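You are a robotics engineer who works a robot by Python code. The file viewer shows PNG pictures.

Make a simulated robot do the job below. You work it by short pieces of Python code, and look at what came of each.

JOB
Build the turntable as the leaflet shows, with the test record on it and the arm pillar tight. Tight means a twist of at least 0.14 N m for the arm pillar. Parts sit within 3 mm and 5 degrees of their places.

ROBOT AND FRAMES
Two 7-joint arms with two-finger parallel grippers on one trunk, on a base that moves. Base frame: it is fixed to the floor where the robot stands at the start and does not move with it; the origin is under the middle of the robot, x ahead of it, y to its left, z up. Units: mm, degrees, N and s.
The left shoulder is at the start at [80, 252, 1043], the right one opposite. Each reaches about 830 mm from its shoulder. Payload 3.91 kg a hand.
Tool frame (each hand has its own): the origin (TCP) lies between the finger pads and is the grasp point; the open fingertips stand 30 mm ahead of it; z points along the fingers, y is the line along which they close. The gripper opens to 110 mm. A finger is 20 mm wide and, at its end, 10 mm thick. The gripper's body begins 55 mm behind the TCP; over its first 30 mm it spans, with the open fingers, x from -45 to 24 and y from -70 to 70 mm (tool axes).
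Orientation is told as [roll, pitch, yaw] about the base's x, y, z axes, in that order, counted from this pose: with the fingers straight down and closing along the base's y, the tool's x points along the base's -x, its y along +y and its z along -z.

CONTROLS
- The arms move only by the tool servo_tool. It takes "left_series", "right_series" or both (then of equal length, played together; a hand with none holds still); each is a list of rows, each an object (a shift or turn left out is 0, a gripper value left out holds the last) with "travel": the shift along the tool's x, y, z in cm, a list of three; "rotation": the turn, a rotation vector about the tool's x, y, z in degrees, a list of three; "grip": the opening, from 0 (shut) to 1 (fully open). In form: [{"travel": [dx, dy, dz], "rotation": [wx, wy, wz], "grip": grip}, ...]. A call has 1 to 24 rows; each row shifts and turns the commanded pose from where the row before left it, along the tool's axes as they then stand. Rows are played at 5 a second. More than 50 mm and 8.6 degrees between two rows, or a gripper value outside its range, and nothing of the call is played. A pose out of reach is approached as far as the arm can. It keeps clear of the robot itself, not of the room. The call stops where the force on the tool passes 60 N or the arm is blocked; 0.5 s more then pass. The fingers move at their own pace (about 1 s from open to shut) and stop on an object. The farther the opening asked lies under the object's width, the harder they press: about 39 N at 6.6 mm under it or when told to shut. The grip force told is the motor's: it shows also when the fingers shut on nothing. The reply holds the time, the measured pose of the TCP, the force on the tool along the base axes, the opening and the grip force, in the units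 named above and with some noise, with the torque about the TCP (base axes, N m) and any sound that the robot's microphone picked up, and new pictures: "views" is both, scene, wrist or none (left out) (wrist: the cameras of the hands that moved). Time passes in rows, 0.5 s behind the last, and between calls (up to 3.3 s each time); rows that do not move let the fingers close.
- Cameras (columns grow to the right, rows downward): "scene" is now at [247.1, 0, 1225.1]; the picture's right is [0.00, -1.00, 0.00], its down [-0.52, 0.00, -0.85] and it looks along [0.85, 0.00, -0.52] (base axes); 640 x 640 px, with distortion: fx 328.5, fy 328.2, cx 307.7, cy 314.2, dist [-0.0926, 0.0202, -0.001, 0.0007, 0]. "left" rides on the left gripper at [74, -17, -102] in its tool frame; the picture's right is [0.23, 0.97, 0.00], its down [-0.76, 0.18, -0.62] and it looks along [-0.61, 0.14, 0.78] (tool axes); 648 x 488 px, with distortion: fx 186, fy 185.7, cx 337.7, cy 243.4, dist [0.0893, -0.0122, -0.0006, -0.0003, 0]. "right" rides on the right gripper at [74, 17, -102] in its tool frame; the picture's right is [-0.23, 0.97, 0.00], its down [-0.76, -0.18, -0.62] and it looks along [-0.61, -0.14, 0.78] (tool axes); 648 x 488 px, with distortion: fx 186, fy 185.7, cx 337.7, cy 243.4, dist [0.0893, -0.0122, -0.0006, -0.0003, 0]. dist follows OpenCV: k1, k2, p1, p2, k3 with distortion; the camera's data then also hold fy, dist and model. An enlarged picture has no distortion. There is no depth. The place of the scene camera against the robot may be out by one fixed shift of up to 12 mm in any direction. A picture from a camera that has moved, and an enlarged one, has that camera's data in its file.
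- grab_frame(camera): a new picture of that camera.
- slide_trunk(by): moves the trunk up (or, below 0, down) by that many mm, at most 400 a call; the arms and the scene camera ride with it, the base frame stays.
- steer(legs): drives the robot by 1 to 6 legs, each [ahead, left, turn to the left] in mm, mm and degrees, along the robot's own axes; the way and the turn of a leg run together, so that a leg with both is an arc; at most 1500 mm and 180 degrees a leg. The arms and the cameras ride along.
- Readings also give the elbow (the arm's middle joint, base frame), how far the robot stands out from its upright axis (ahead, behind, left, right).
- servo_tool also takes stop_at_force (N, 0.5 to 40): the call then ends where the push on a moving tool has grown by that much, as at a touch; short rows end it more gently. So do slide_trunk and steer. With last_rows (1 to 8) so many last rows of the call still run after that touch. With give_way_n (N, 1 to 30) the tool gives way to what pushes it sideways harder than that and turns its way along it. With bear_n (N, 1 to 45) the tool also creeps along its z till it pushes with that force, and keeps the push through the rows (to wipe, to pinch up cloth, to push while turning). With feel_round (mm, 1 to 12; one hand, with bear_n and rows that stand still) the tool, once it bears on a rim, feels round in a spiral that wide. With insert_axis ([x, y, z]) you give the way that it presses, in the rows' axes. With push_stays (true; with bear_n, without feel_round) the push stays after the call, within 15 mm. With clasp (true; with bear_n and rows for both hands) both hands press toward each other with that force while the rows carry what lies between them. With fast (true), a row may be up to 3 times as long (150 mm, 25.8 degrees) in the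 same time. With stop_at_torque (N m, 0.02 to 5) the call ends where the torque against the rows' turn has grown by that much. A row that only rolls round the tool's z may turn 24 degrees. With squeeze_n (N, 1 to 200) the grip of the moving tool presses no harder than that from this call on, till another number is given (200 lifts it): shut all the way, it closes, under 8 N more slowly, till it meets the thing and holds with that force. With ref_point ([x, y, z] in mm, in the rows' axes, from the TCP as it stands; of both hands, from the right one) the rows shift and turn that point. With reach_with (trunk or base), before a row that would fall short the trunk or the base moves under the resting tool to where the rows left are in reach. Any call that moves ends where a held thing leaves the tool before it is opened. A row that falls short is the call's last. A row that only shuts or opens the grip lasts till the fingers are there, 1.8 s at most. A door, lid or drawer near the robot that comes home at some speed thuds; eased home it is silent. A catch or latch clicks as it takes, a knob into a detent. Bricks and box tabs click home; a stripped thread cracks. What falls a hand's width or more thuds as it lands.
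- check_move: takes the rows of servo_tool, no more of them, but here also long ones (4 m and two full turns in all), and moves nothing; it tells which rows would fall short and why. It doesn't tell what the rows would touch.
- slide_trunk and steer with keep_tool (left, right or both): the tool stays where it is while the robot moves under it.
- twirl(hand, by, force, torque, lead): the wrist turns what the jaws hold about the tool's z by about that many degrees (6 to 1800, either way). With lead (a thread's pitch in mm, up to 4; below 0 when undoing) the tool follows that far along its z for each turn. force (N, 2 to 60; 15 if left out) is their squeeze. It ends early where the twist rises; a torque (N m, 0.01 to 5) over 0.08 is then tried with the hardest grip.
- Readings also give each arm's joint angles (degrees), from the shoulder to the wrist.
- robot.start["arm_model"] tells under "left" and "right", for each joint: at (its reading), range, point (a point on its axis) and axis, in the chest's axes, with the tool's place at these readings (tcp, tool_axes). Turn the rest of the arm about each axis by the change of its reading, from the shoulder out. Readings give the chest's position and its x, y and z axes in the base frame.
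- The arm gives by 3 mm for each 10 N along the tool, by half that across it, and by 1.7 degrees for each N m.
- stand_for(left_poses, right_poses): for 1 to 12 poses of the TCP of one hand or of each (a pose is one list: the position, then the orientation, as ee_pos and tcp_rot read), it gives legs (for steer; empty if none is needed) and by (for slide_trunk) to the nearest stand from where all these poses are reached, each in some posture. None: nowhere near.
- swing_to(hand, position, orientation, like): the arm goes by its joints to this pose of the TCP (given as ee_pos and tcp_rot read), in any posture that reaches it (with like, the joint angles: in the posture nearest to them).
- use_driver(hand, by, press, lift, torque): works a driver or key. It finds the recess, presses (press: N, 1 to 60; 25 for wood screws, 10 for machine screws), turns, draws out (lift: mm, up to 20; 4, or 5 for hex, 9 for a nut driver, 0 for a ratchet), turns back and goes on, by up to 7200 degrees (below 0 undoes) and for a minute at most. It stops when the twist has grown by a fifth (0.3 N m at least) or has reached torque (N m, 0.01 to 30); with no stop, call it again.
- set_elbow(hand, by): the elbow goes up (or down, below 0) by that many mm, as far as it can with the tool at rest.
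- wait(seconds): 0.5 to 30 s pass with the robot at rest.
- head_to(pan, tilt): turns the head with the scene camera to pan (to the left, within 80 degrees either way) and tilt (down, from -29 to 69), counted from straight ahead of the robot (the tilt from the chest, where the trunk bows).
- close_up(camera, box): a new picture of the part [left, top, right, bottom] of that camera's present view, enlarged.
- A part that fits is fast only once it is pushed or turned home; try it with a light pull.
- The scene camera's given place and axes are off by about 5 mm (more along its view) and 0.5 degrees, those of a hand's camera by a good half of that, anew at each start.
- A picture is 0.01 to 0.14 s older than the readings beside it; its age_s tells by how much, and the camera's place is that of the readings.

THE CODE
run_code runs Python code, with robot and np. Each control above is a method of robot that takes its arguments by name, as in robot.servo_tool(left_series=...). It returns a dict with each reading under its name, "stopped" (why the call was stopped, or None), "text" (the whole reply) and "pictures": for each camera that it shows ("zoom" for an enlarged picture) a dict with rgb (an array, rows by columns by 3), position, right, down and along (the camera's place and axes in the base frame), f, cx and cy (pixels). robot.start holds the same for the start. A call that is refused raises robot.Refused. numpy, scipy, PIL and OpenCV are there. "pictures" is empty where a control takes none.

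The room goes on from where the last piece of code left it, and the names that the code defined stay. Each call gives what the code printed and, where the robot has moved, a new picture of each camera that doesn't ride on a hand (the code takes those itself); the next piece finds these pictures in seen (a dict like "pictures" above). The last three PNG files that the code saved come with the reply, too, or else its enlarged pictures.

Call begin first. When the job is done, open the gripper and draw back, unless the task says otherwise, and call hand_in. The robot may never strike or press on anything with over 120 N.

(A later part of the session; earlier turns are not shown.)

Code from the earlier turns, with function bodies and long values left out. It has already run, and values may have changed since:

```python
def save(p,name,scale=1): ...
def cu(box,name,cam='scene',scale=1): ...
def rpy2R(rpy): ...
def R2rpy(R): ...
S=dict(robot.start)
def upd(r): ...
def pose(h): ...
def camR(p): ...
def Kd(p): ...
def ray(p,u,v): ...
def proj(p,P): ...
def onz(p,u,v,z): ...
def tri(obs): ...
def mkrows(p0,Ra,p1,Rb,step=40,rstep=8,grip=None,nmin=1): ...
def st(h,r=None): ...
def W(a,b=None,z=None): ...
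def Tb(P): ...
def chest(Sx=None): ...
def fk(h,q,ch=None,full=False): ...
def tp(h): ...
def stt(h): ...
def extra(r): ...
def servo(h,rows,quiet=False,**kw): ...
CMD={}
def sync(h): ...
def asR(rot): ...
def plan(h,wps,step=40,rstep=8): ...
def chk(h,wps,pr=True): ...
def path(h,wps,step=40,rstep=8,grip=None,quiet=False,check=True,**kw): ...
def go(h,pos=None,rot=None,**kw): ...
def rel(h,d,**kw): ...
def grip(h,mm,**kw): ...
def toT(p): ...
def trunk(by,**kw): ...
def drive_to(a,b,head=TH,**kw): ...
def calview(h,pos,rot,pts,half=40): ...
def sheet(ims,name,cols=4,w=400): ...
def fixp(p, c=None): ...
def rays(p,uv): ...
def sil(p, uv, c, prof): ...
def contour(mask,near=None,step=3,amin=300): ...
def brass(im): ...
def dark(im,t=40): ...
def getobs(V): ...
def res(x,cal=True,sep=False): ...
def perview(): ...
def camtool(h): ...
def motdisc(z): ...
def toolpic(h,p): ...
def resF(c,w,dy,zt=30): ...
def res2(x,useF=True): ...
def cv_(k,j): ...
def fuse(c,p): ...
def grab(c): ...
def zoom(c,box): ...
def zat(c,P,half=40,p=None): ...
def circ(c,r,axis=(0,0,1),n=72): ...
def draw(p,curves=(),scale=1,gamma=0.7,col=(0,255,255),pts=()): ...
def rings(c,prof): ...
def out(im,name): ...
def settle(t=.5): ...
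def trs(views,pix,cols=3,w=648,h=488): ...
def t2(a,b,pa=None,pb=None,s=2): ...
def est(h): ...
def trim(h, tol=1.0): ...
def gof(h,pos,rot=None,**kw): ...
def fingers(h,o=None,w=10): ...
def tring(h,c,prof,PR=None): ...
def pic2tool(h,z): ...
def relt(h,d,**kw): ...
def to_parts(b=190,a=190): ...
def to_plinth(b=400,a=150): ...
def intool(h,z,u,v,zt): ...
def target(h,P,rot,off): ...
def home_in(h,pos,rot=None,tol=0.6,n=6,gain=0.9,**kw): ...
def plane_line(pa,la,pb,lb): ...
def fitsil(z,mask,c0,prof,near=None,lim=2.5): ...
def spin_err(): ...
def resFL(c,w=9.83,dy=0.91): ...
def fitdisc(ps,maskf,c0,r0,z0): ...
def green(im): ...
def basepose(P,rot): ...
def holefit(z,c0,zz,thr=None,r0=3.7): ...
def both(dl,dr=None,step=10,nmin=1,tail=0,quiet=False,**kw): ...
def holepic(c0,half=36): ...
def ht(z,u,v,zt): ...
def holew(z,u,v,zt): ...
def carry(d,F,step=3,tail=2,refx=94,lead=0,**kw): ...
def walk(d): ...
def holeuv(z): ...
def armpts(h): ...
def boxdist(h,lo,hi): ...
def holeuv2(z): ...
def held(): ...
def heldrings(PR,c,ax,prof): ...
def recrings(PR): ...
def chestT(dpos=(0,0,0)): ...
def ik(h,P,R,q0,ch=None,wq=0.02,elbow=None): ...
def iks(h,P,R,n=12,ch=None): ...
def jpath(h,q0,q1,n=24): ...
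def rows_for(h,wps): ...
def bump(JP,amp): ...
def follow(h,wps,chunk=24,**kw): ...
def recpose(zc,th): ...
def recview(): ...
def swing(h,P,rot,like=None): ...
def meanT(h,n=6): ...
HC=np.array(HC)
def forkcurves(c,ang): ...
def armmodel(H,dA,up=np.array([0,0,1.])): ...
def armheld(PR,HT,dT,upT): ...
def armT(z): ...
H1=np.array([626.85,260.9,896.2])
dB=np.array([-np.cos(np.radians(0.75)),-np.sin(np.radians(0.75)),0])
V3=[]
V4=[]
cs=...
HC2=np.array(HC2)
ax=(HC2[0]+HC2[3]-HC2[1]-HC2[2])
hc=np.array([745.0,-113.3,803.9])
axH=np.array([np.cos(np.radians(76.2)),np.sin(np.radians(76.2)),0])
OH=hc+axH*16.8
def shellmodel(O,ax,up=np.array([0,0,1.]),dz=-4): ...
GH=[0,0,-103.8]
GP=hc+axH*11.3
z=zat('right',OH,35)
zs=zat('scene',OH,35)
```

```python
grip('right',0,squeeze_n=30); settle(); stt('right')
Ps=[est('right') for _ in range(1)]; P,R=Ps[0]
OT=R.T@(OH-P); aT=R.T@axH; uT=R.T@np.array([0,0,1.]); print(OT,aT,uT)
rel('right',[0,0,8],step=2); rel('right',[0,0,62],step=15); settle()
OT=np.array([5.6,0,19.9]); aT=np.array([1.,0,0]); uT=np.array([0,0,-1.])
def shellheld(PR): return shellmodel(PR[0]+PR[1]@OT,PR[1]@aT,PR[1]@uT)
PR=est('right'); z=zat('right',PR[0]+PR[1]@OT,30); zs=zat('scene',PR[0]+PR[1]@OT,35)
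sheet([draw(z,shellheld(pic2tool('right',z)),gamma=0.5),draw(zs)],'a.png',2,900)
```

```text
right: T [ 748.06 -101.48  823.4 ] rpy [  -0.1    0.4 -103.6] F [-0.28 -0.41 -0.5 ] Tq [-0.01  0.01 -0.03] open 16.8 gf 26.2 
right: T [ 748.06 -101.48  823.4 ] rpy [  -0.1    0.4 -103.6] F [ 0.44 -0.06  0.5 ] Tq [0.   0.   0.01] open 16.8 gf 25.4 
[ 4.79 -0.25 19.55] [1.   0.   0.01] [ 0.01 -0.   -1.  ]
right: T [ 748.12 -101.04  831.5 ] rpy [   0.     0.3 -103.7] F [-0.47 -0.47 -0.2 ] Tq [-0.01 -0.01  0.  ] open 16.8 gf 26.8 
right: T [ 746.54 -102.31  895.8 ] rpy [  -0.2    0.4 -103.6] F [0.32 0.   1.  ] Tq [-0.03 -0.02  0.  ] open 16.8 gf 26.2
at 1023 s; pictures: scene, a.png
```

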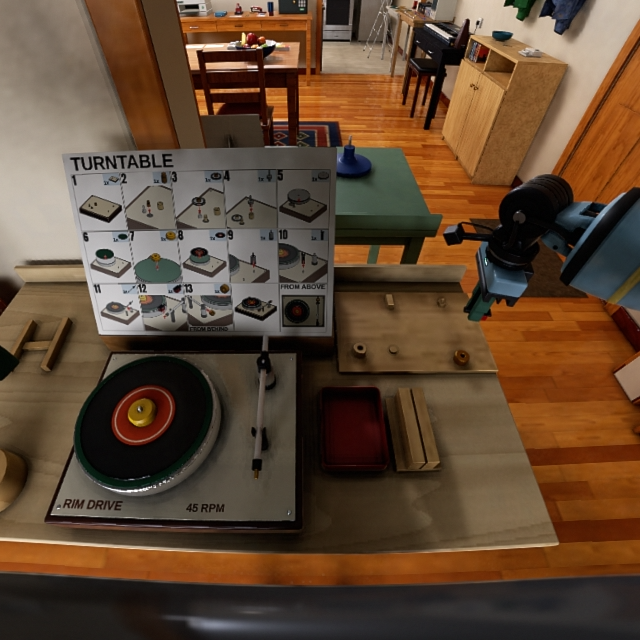

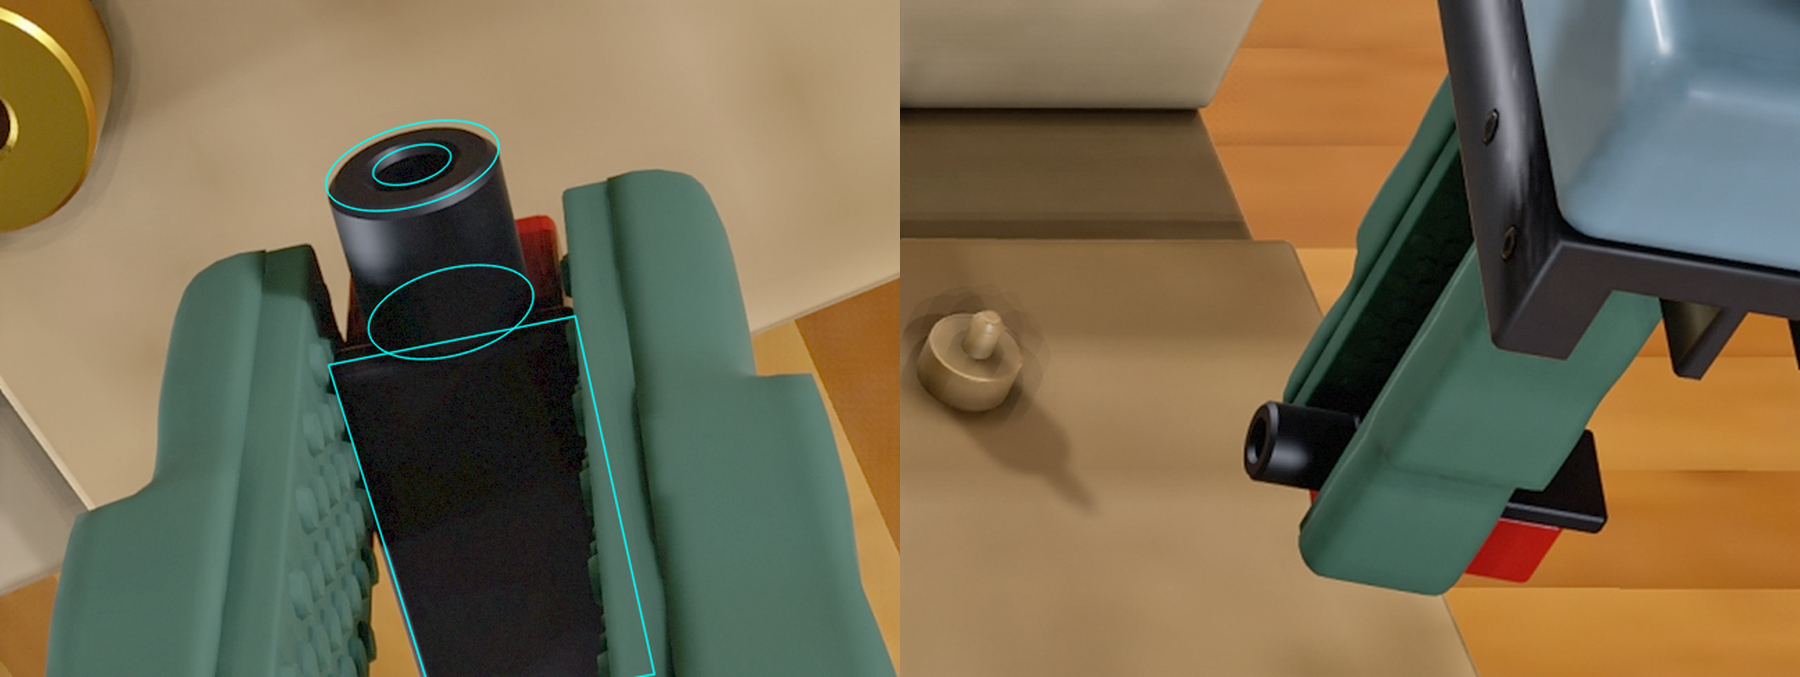

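```python
MT=np.array([17.3,0,23.7]); RS=[0,0,-179.25]
PLUG=np.array([470.2,258.9,895.6])
def shT(s,dz=0): return target('right',PLUG+dB*s+[0,0,dz],RS,MT)   # s: gap in front of the plug tip
wps=[([720,-90,980],GH),([580,20,1000],[0,0,-140]),([460,170,1000],RS),(shT(12,60),RS)]
path('right',wps,step=30); settle(); print(S['right_joint angles'])
go('right',shT(12,0),RS,step=10); settle()
P,R=home_in('right',shT(8,0),RS,tol=0.4,gain=0.6)
print('mouth',P+R@MT)
z=zat('right',PLUG,30); zs=zat('scene',PLUG,35)
sheet([draw(z,shellheld(pic2tool('right',z))+armmodel(np.array([627.1,260.9,895.6]),dB)[:5],gamma=0.5),draw(zs)],'a.png',2,900)
```

```text
right: T [442.04 260.31 978.3 ] rpy [   0.3    0.  -179.2] F [ 0.19 -0.25 -0.4 ] Tq [-0.01  0.01  0.03] open 16.8 gf 26.1 
[110.4, -1.4, -84.4, 119.9, -91.0, 97.2, 119.5]
right: T [442.27 259.65 918.7 ] rpy [   0.2    0.  -179.2] F [-0.63 -0.95 -0.4 ] Tq [0.   0.02 0.02] open 16.8 gf 26.1 
home_in 5 err [ 0.5   0.96 -1.15] [   0.28   -0.3  -179.28]
mouth [462.58 259.62 894.36]
at 1036 s; pictures: scene, a.png
```

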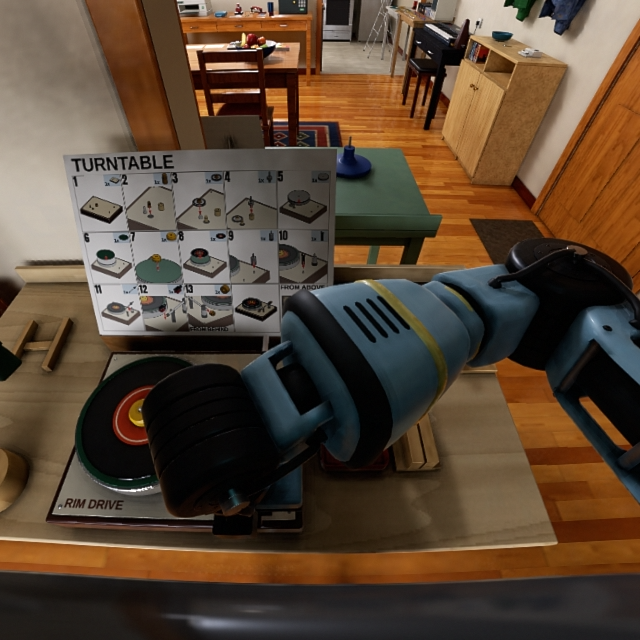

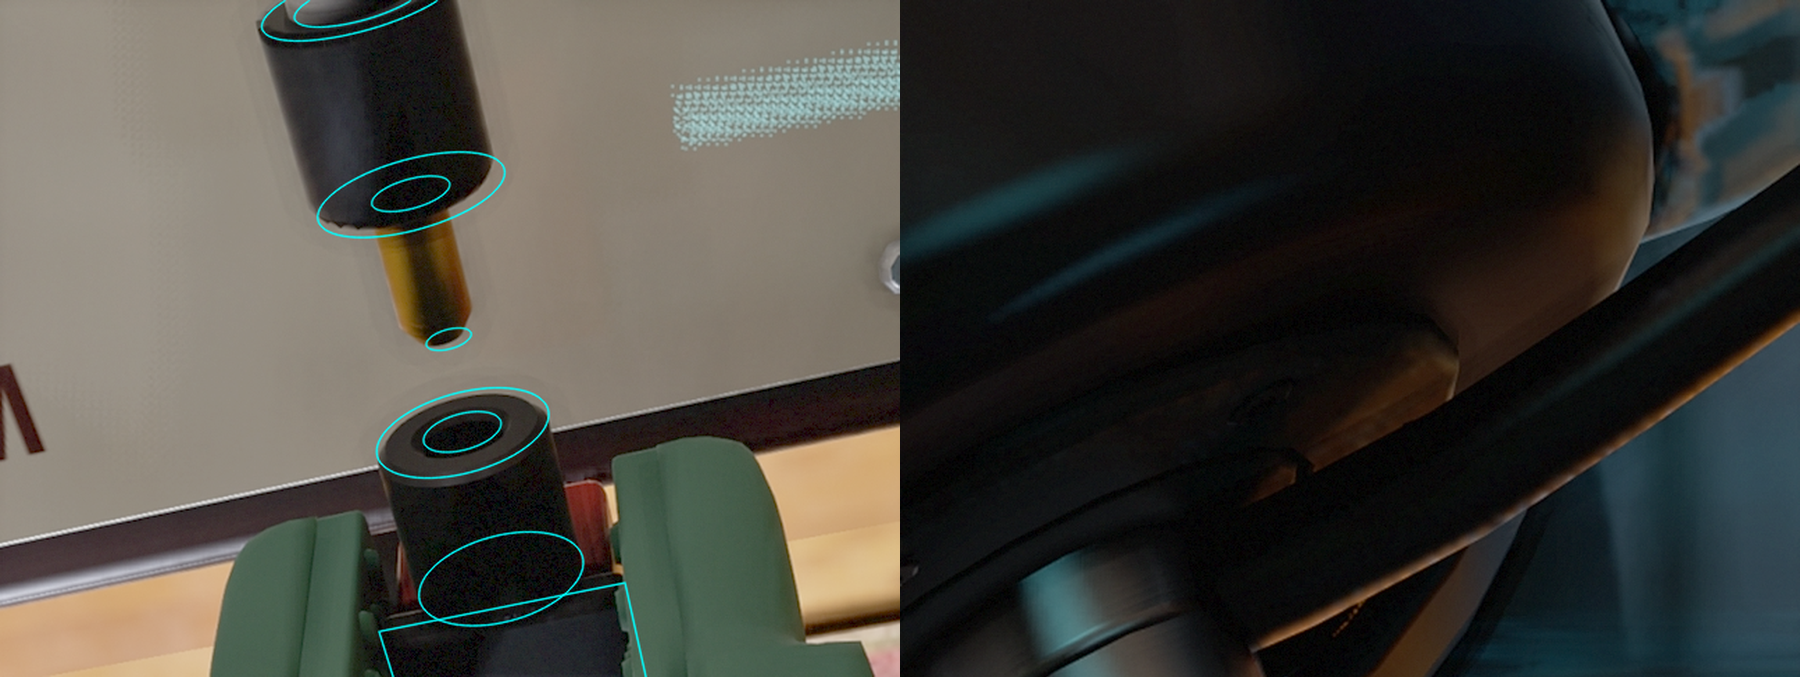

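```python
sync('left')
wps=[([500,500,1080],[0,-15,-60]),([480,450,1000],[0,-45,-90]),([480,430,955],[0,-50,-90])]
print(chk('left',wps))
```

```text
every row is in reach
True
at 1036 s; pictures: scene
```

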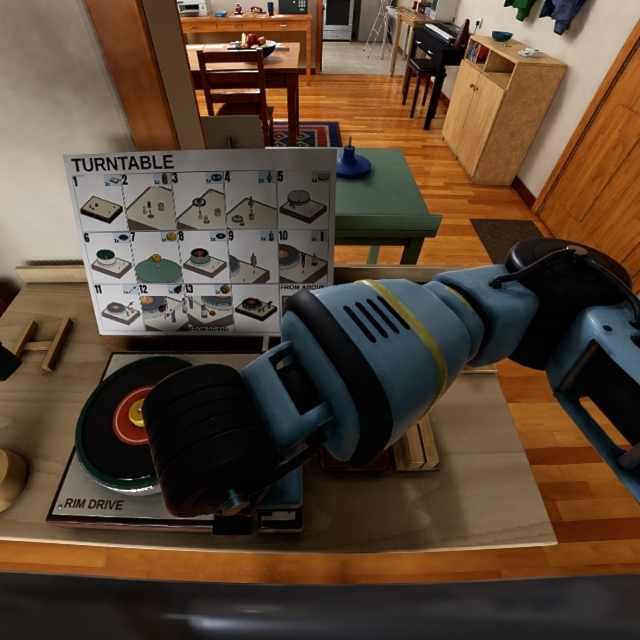

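```python
rel('right',dB*12)
path('left',wps,step=25); settle(); print(S['left_joint angles'],Tb(S['left_elbow'])); stt('right')
rel('right',-dB*12,step=4); settle()
P,R=est('right'); print('mouth',P+R@MT,R2rpy(R))
pl=grab('left'); zl=zat('left',PLUG,35,pl)
out(draw(pl,scale=1.5),'b.png')
out(draw(zl,gamma=0.55,scale=2),'a.png')
```

```text
right: T [431.26 258.82 918.4 ] rpy [   0.3   -0.3 -179.2] F [-0.13 -0.25  0.2 ] Tq [ 0.01 -0.01 -0.01] open 16.8 gf 26.8 
left: T [479.77 430.9  954.9 ] rpy [ -0.3 -50.1 -89.7] F [-0.16 -0.79 -0.6 ] Tq [ 0.02 -0.    0.  ] open 110.0 gf 0.1 
[123.3, 92.6, -115.7, 139.9, 120.0, -46.2, -62.3] [ 260.47  783.75 1143.5 ]
right: T [431.8  258.47 918.3 ] rpy [   0.3   -0.3 -179.2] F [0.  0.  0.1] Tq [0.01 0.03 0.  ] open 16.8 gf 26.0 
right: T [445.9  258.23 917.8 ] rpy [   0.3   -0.3 -179.2] F [ 0.25 -0.13 -0.5 ] Tq [0.01 0.01 0.  ] open 16.8 gf 26.8 
mouth [462.58 259.1  893.61] [   0.39   -0.34 -179.19]
at 1042 s; pictures: scene, b.png, a.png
```

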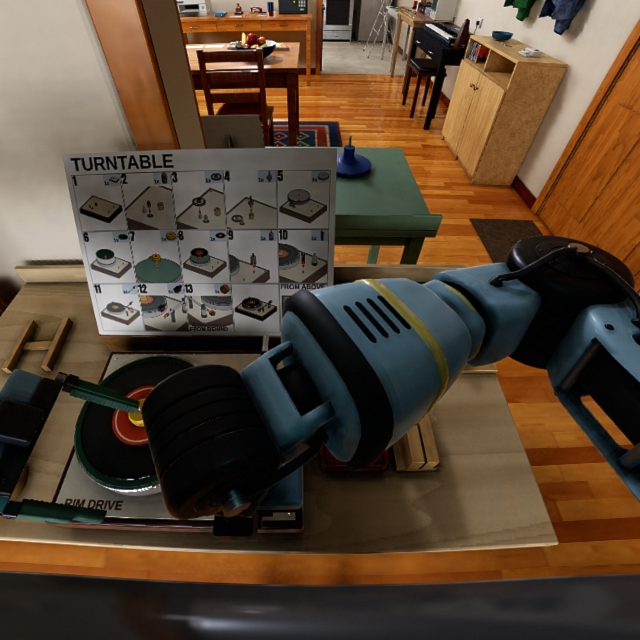

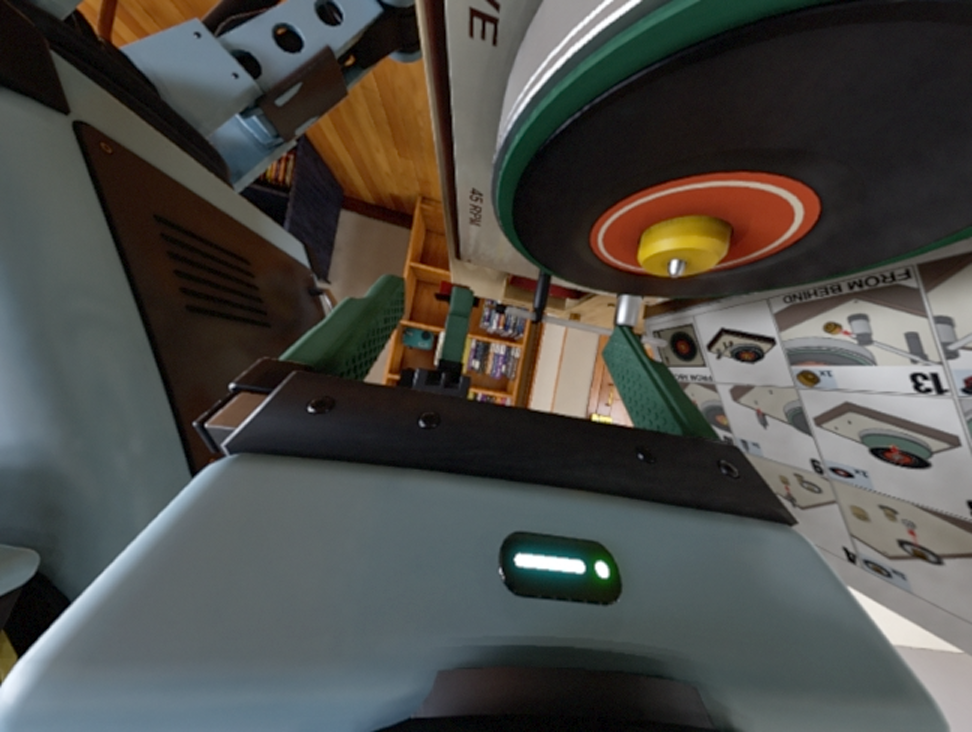

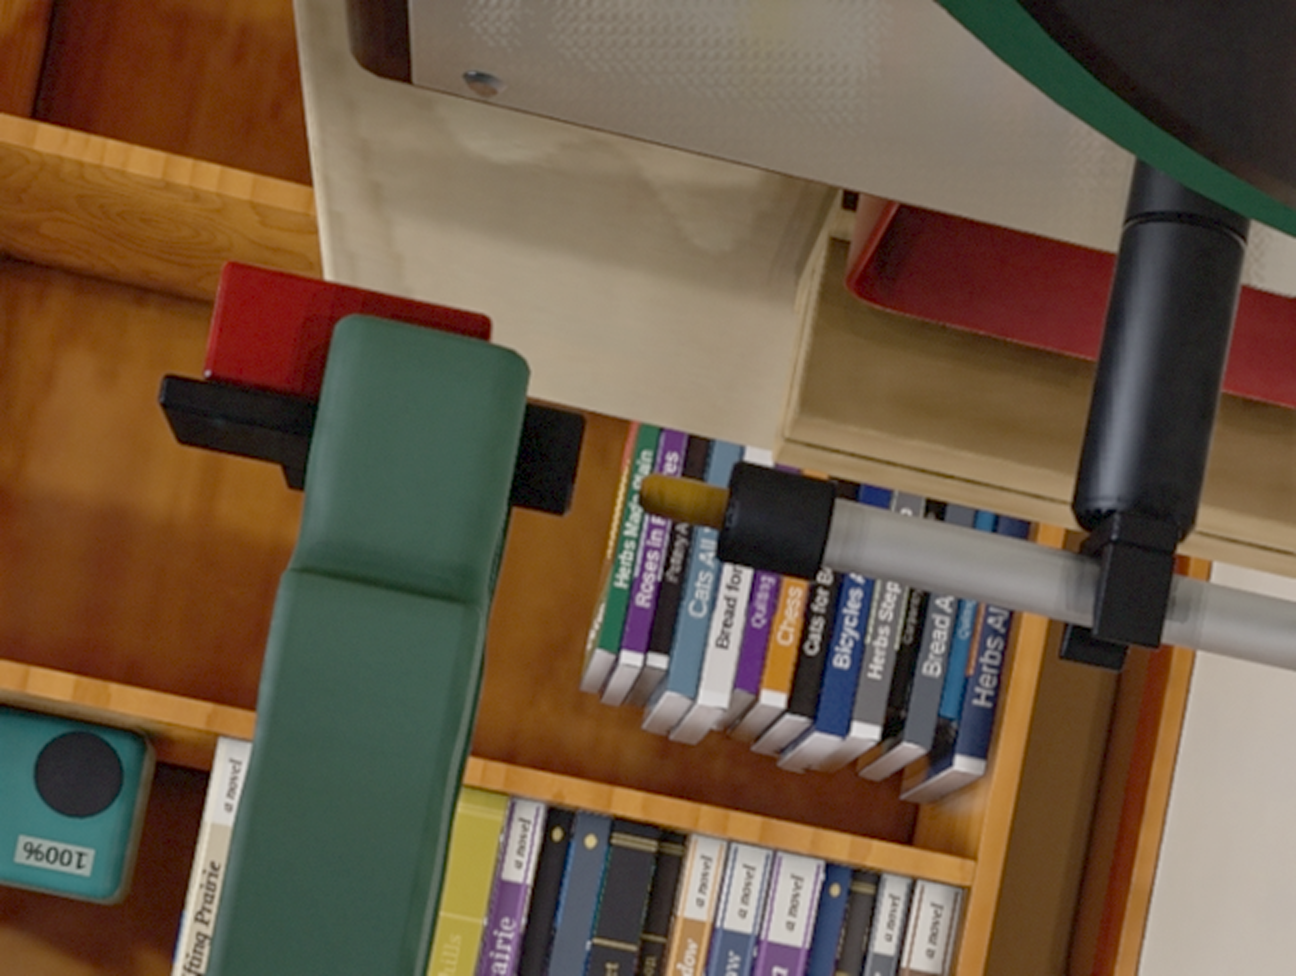

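```python
rel('right',-dB*4.5+[0,0,2.0],step=1.5); settle()
P,R=est('right'); print('mouth',P+R@MT,R2rpy(R))
def look2(Pt,half=25):
    zl=zat('left',Pt,half); zr=zat('right',Pt,half)
    sheet([draw(zl,gamma=0.55),draw(zr,gamma=0.5)],'a.png',2,900); return zl,zr
zl,zr=look2(PLUG)
```

```text
right: T [450.14 260.07 920.3 ] rpy [   0.3   -0.3 -179.2] F [-0.47 -0.47  0.9 ] Tq [ 0.02 -0.    0.03] open 16.8 gf 25.8 
mouth [466.66 260.   896.72] [   0.33   -0.34 -179.14]
at 1043 s; pictures: scene, a.png
```

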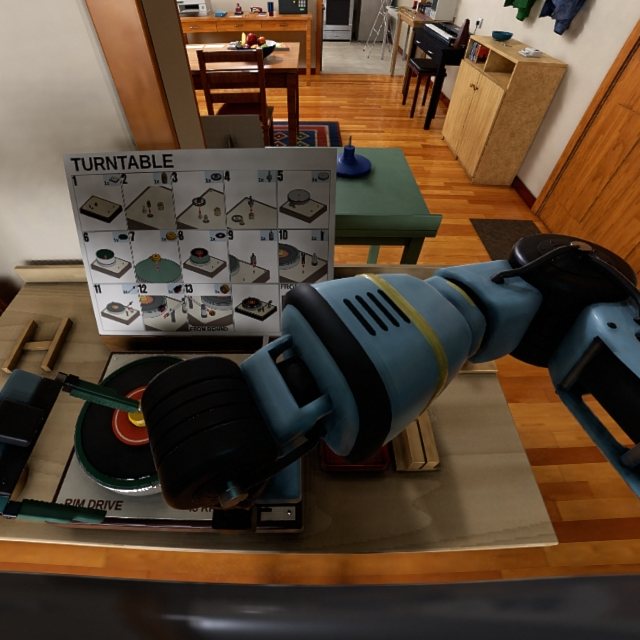

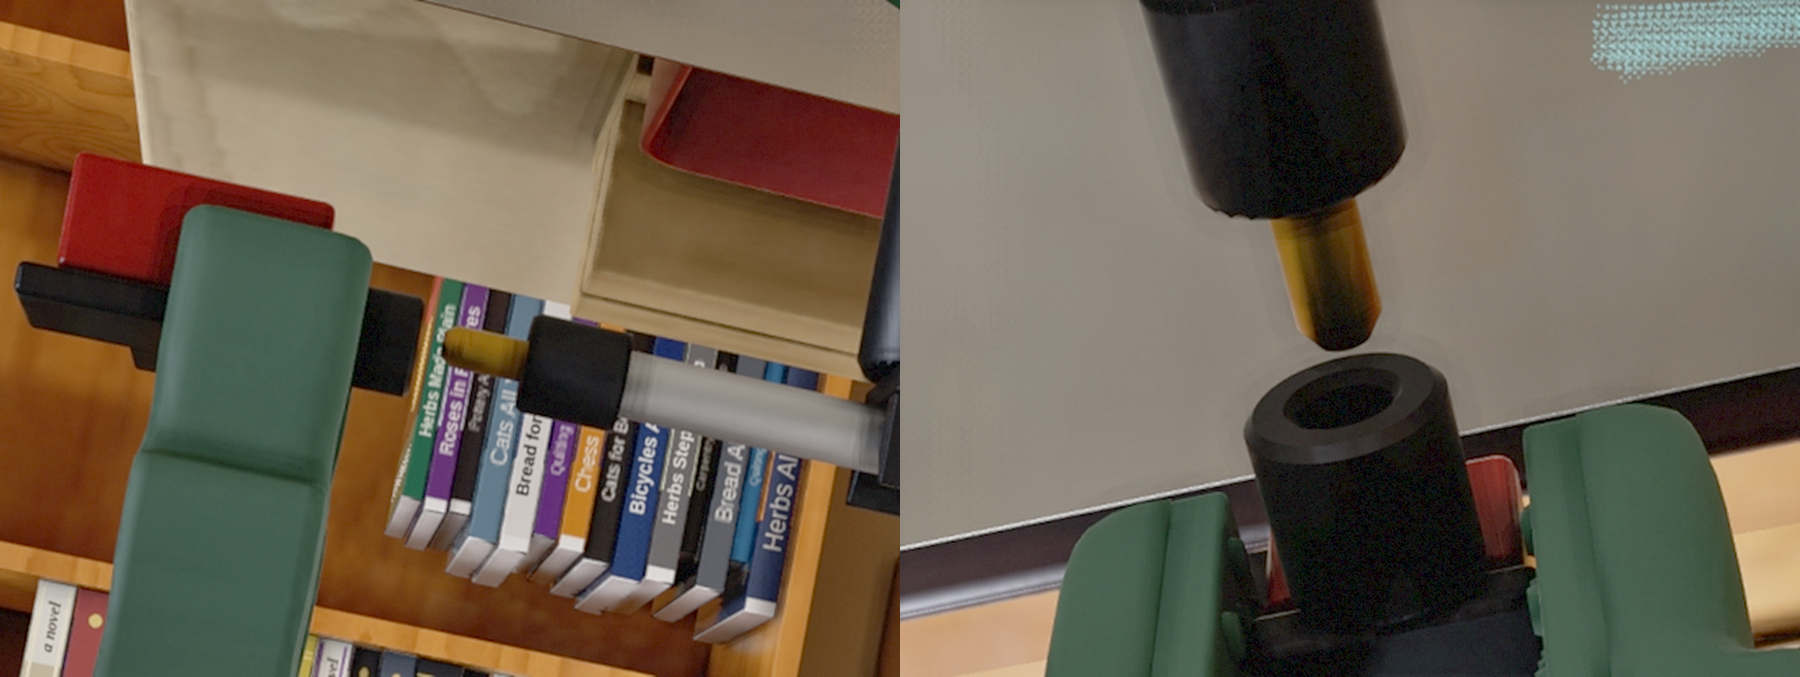

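```python
rel('right',-dB*1.5+[0,-0.8,-0.6],step=1.5); settle()
P,R=est('right'); print('mouth',P+R@MT,R2rpy(R))
r=rel('right',-dB*7,step=0.8,stop_at_force=4); settle(); stt('right')
P,R=est('right'); print('mouth',P+R@MT,R2rpy(R))
zl,zr=look2(PLUG)
```

```text
right: T [451.94 259.73 919.1 ] rpy [   0.3   -0.3 -179.2] F [0.28 0.41 0.7 ] Tq [ 0.   -0.03  0.01] open 16.8 gf 25.4 
mouth [468.36 260.03 895.76] [   0.22   -0.42 -179.22]
   >> stopped in row 7 (right hand): the force on the tool changed by as much as was asked; the commanded pose now lies on the row's line, as far along as the tool got
right: T [452.17 258.75 919.8 ] rpy [   0.3   -0.3 -179.2] F [-0.51 -0.7  -0.1 ] Tq [0.01 0.03 0.01] open 16.8 gf 26.2 STOP:stopped in row 7 (right hand): the force on the tool changed by as much as was asked; the commanded pose now lies on the row's line, as far along as the tool got
right: T [452.13 258.84 919.8 ] rpy [   0.3   -0.3 -179.2] F [-2.21  0.95 -1.4 ] Tq [ 0.03  0.01 -0.02] open 16.8 gf 26.2 
mouth [469.59 259.19 895.65] [   0.36   -0.28 -179.18]
at 1047 s; pictures: scene, a.png
```

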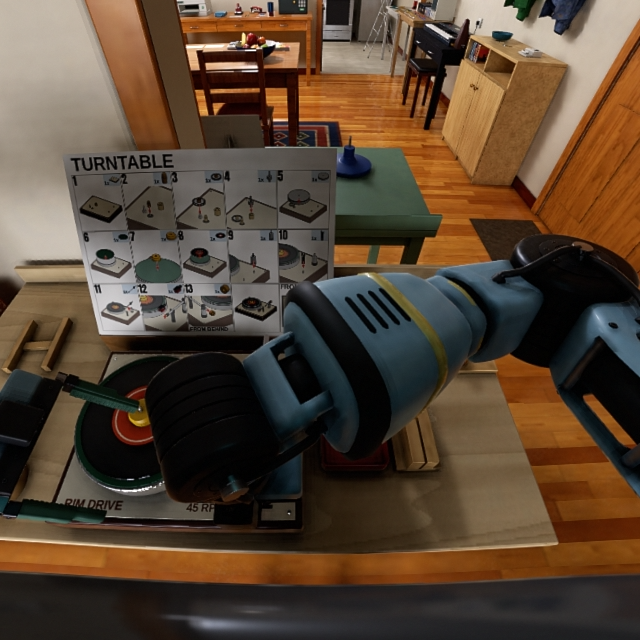

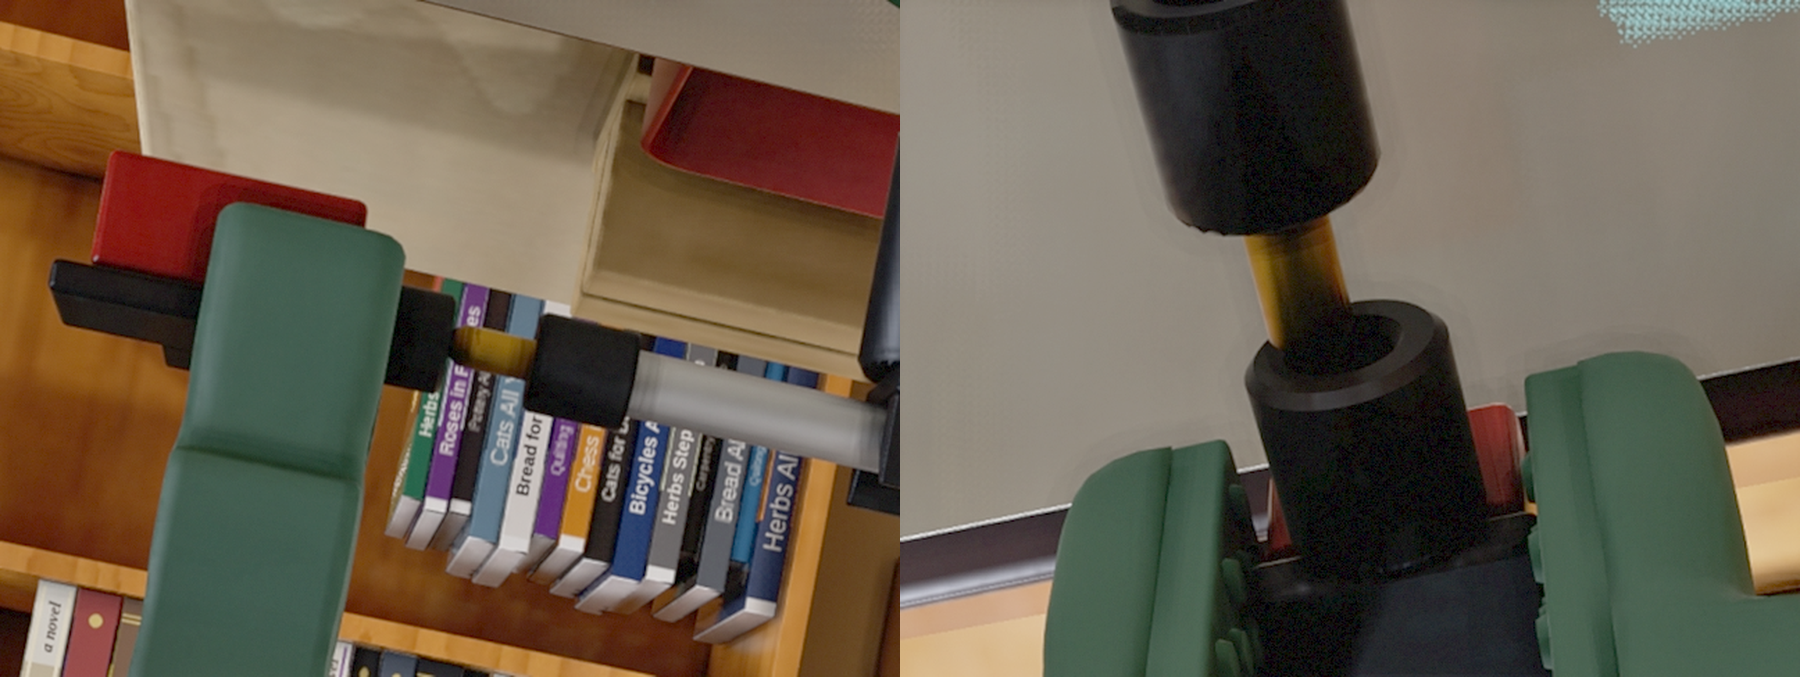

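```python
print(CMD['right'][0])
rel('right',dB*1.0+[0,1.3,0.3],step=1.0); settle()
P,R=est('right'); print('mouth',P+R@MT,R2rpy(R))
zl,zr=look2(PLUG)
```

```text
[452.17 258.75 919.8 ]
right: T [453.59 260.49 919.8 ] rpy [   0.3   -0.3 -179.2] F [-0.51 -0.06  0.1 ] Tq [-0.03 -0.01 -0.03] open 16.8 gf 26.5 
mouth [470.11 260.67 896.18] [   0.27   -0.34 -179.2 ]
at 1048 s; pictures: scene, a.png
```

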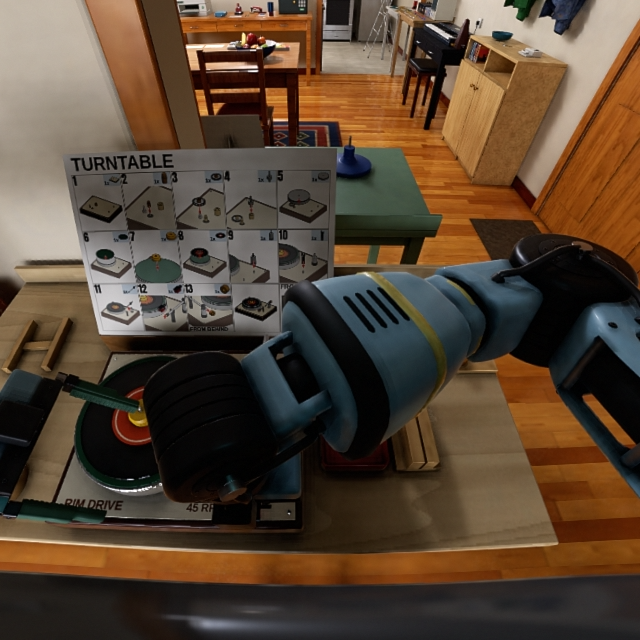

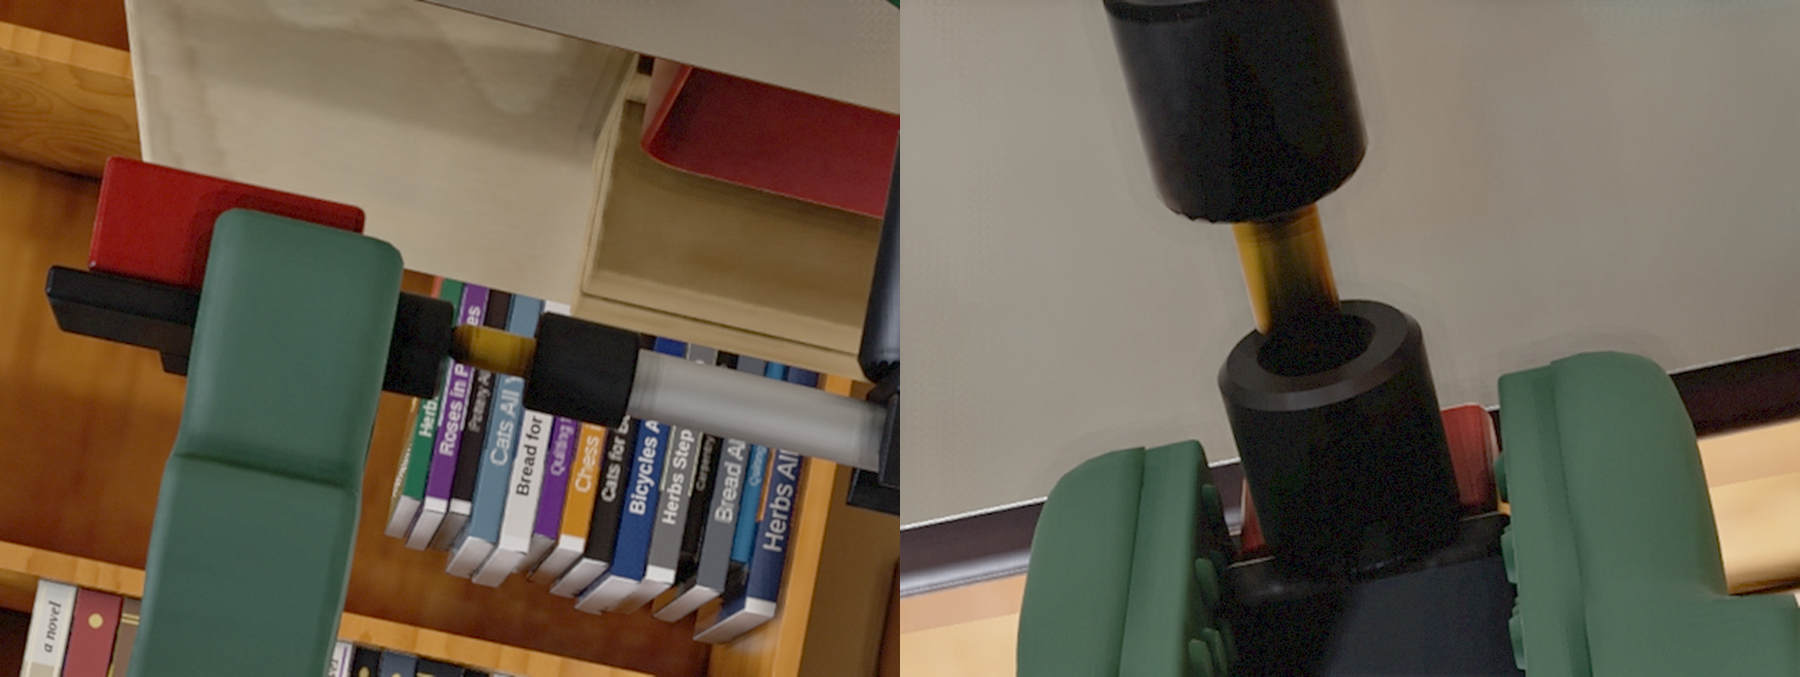

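```python
r=rel('right',-dB*6+[0,0,-0.3],step=0.5,stop_at_force=7); print(r['text'][-300:]); settle(); stt('right')
P,R=est('right'); print('mouth',P+R@MT,R2rpy(R))
zl,zr=look2(PLUG)
```

```text
>> stopped in row 9 (right hand): the force on the tool changed by as much as was asked; the commanded pose now lies on the row's line, as far along as the tool got
right: T [453.65 260.3  919.4 ] rpy [   0.3   -0.5 -179.3] F [-2.97  0.06 -0.4 ] Tq [-0.01  0.07 -0.02] open 16.8 gf 25.7 STOP:stopped in row 9 (right hand): the force on the tool changed by as much as was asked; the commanded pose now lies on the row's line, as far along as the tool got
75.8, 119.5, 1162.3]
chest axes: [[0.8548, -0.2978, -0.4249], [0.329, 0.9443, 0.0], [0.4012, -0.1398, 0.9052]]
head pan, tilt: [0.1, 49.9]
stopped in row 9 (right hand): the force on the tool changed by as much as was asked; the commanded pose now lies on the row's line, as far along as the tool got
right: T [453.65 260.3  919.3 ] rpy [   0.3   -0.5 -179.3] F [-2.78  0.44  0.1 ] Tq [-0.01  0.05  0.  ] open 16.8 gf 25.9 
mouth [470.28 260.09 896.12] [   0.31   -0.46 -179.16]
at 1051 s; pictures: scene, a.png
```

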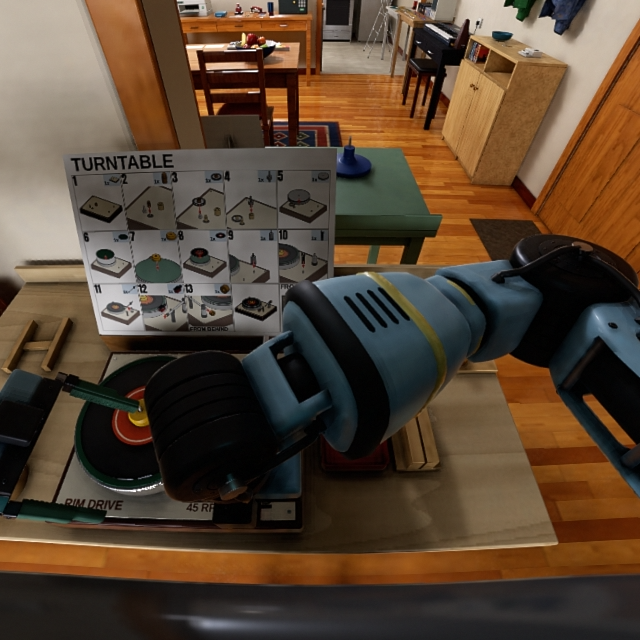

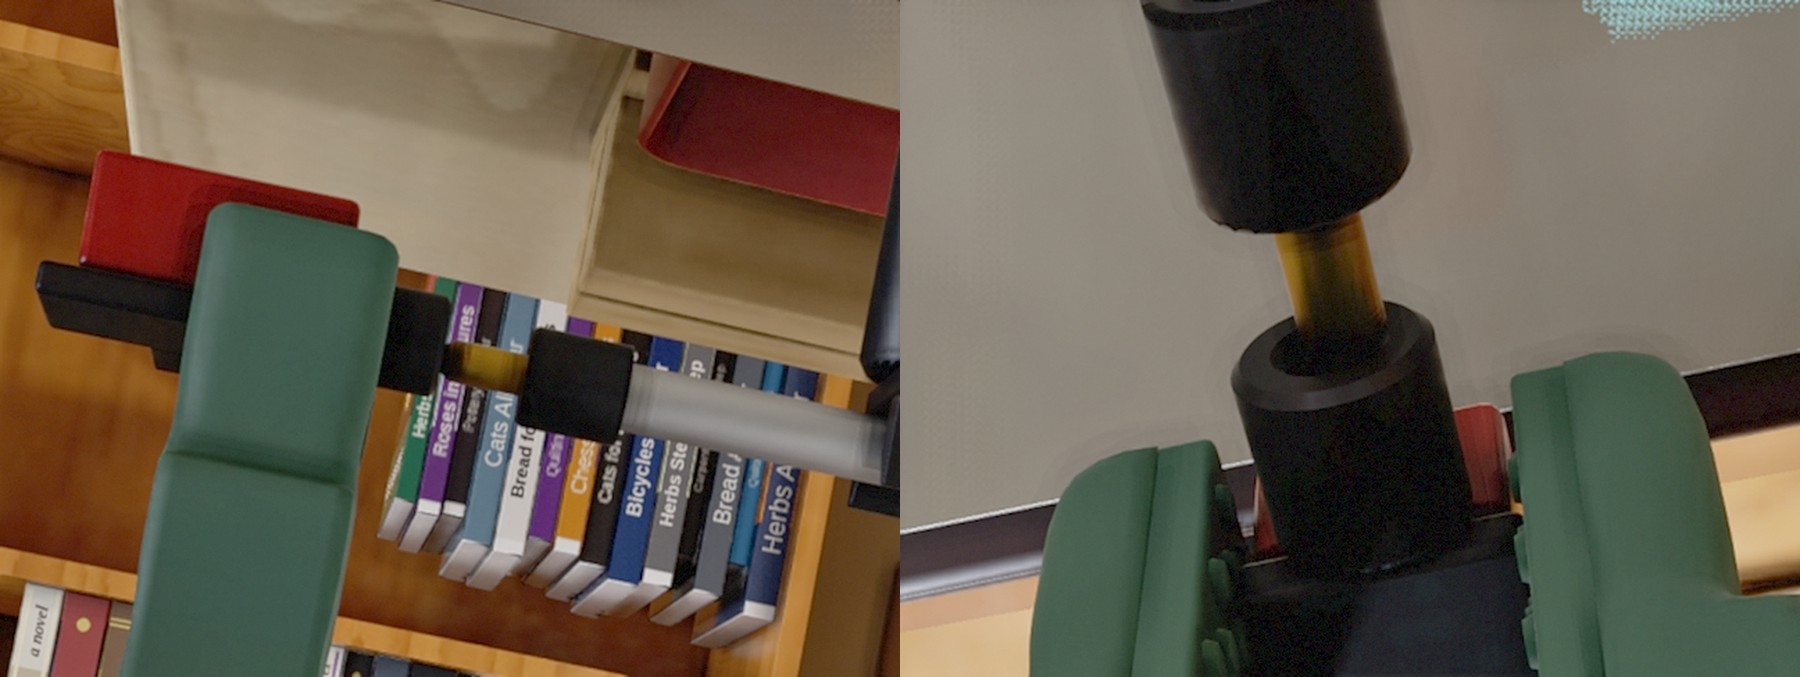

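```python
sync('right')
rel('right',dB*3.0,step=1.0); settle()
P,R=est('right'); print('mouth',P+R@MT,R2rpy(R))
zl,zr=look2(PLUG,20)
```

```text
right: T [451.18 260.74 919.1 ] rpy [   0.3   -0.3 -179.3] F [-0.38 -0.76  0.4 ] Tq [-0.    0.03  0.  ] open 16.8 gf 25.9 
mouth [468.26 260.64 895.66] [   0.35   -0.31 -179.06]
at 1052 s; pictures: scene, a.png
```

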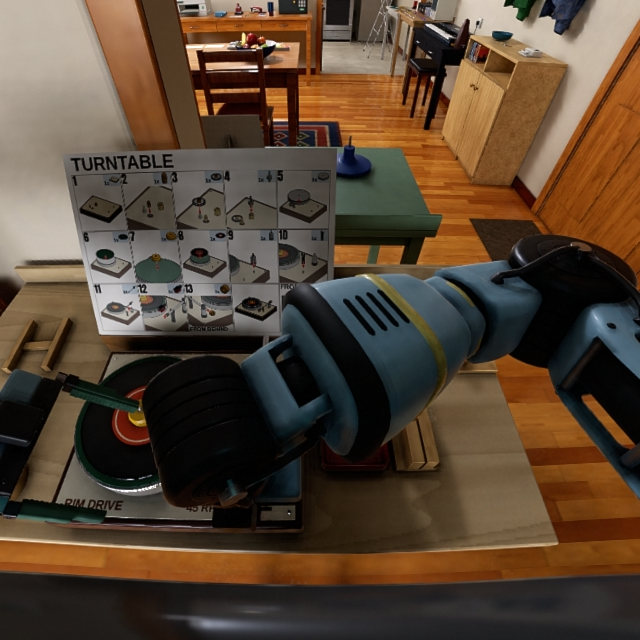

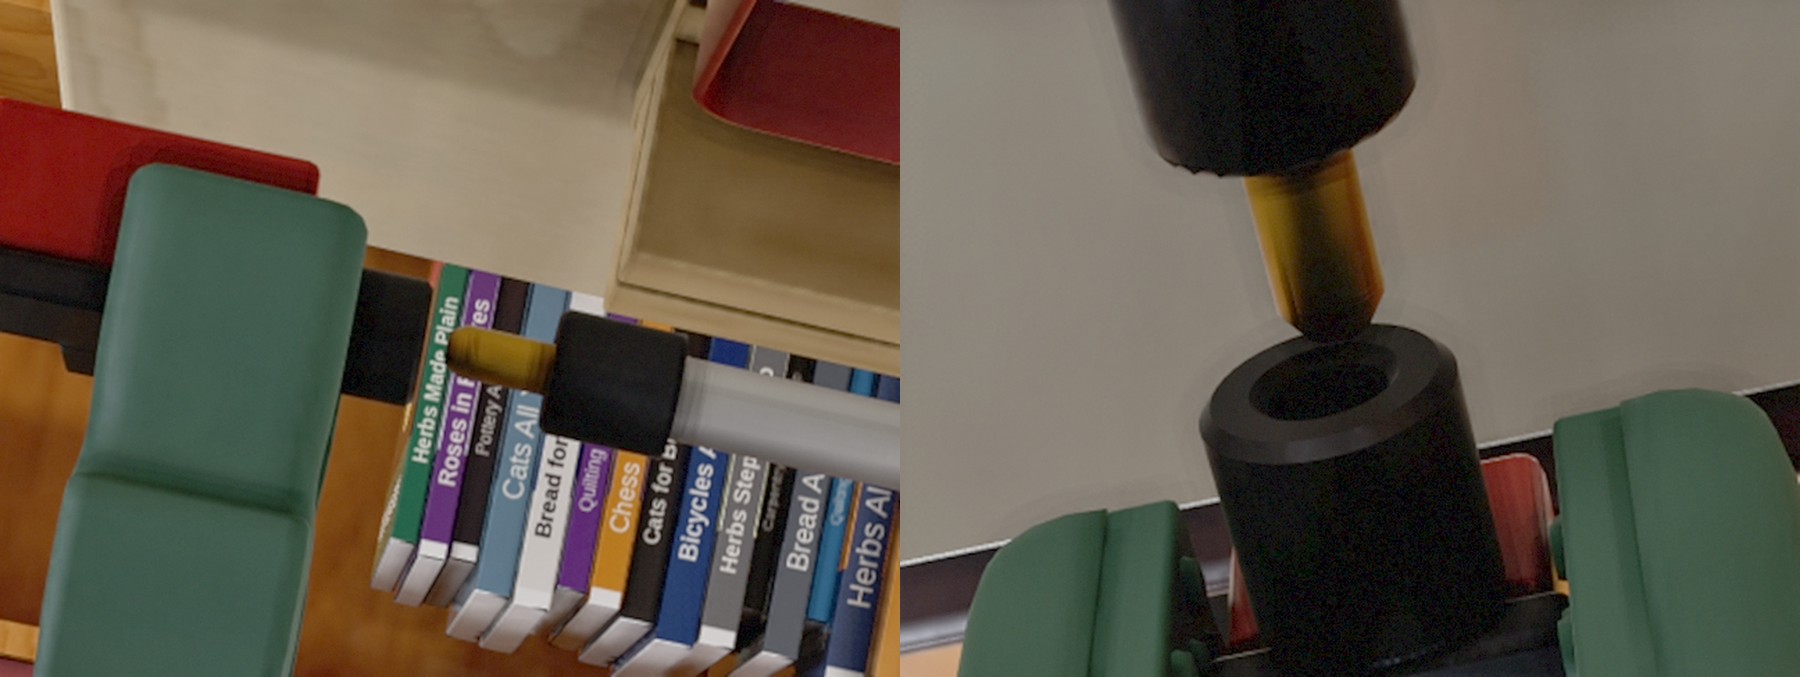

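```python
def snap2(Pt,half=14):
    zl=zat('left',Pt,half); zr=zat('right',Pt,half); return draw(zl,gamma=0.5),draw(zr,gamma=0.42)
def steps(ds,Pt,half=14,fmax=6):
    L=[];Rr=[]
    for d in ds:
        rel('right',d,check=False,quiet=True); r=upd(robot.wait(seconds=0.5)); extra(r)
        P,R=est('right'); F=Tb(S['right_mean force']); print('mouth',P+R@MT,'F',F)
        a,b=snap2(Pt,half); L.append(a); Rr.append(b)
        if np.linalg.norm(F)>fmax: break
    sheet(L+Rr,'a.png',len(L),min(648,1944//len(L)))
steps([np.array([0,-1.1,0]),-dB*0.8,-dB*0.8],PLUG)
```

```text
mouth [467.48 259.85 896.18] F [-0.03 -0.21 -0.06]
mouth [469.44 258.85 895.07] F [ 0.09  0.17 -0.27]
mouth [469.51 259.29 895.62] F [ 0.14  0.03 -0.07]
at 1055 s; pictures: scene, a.png
```

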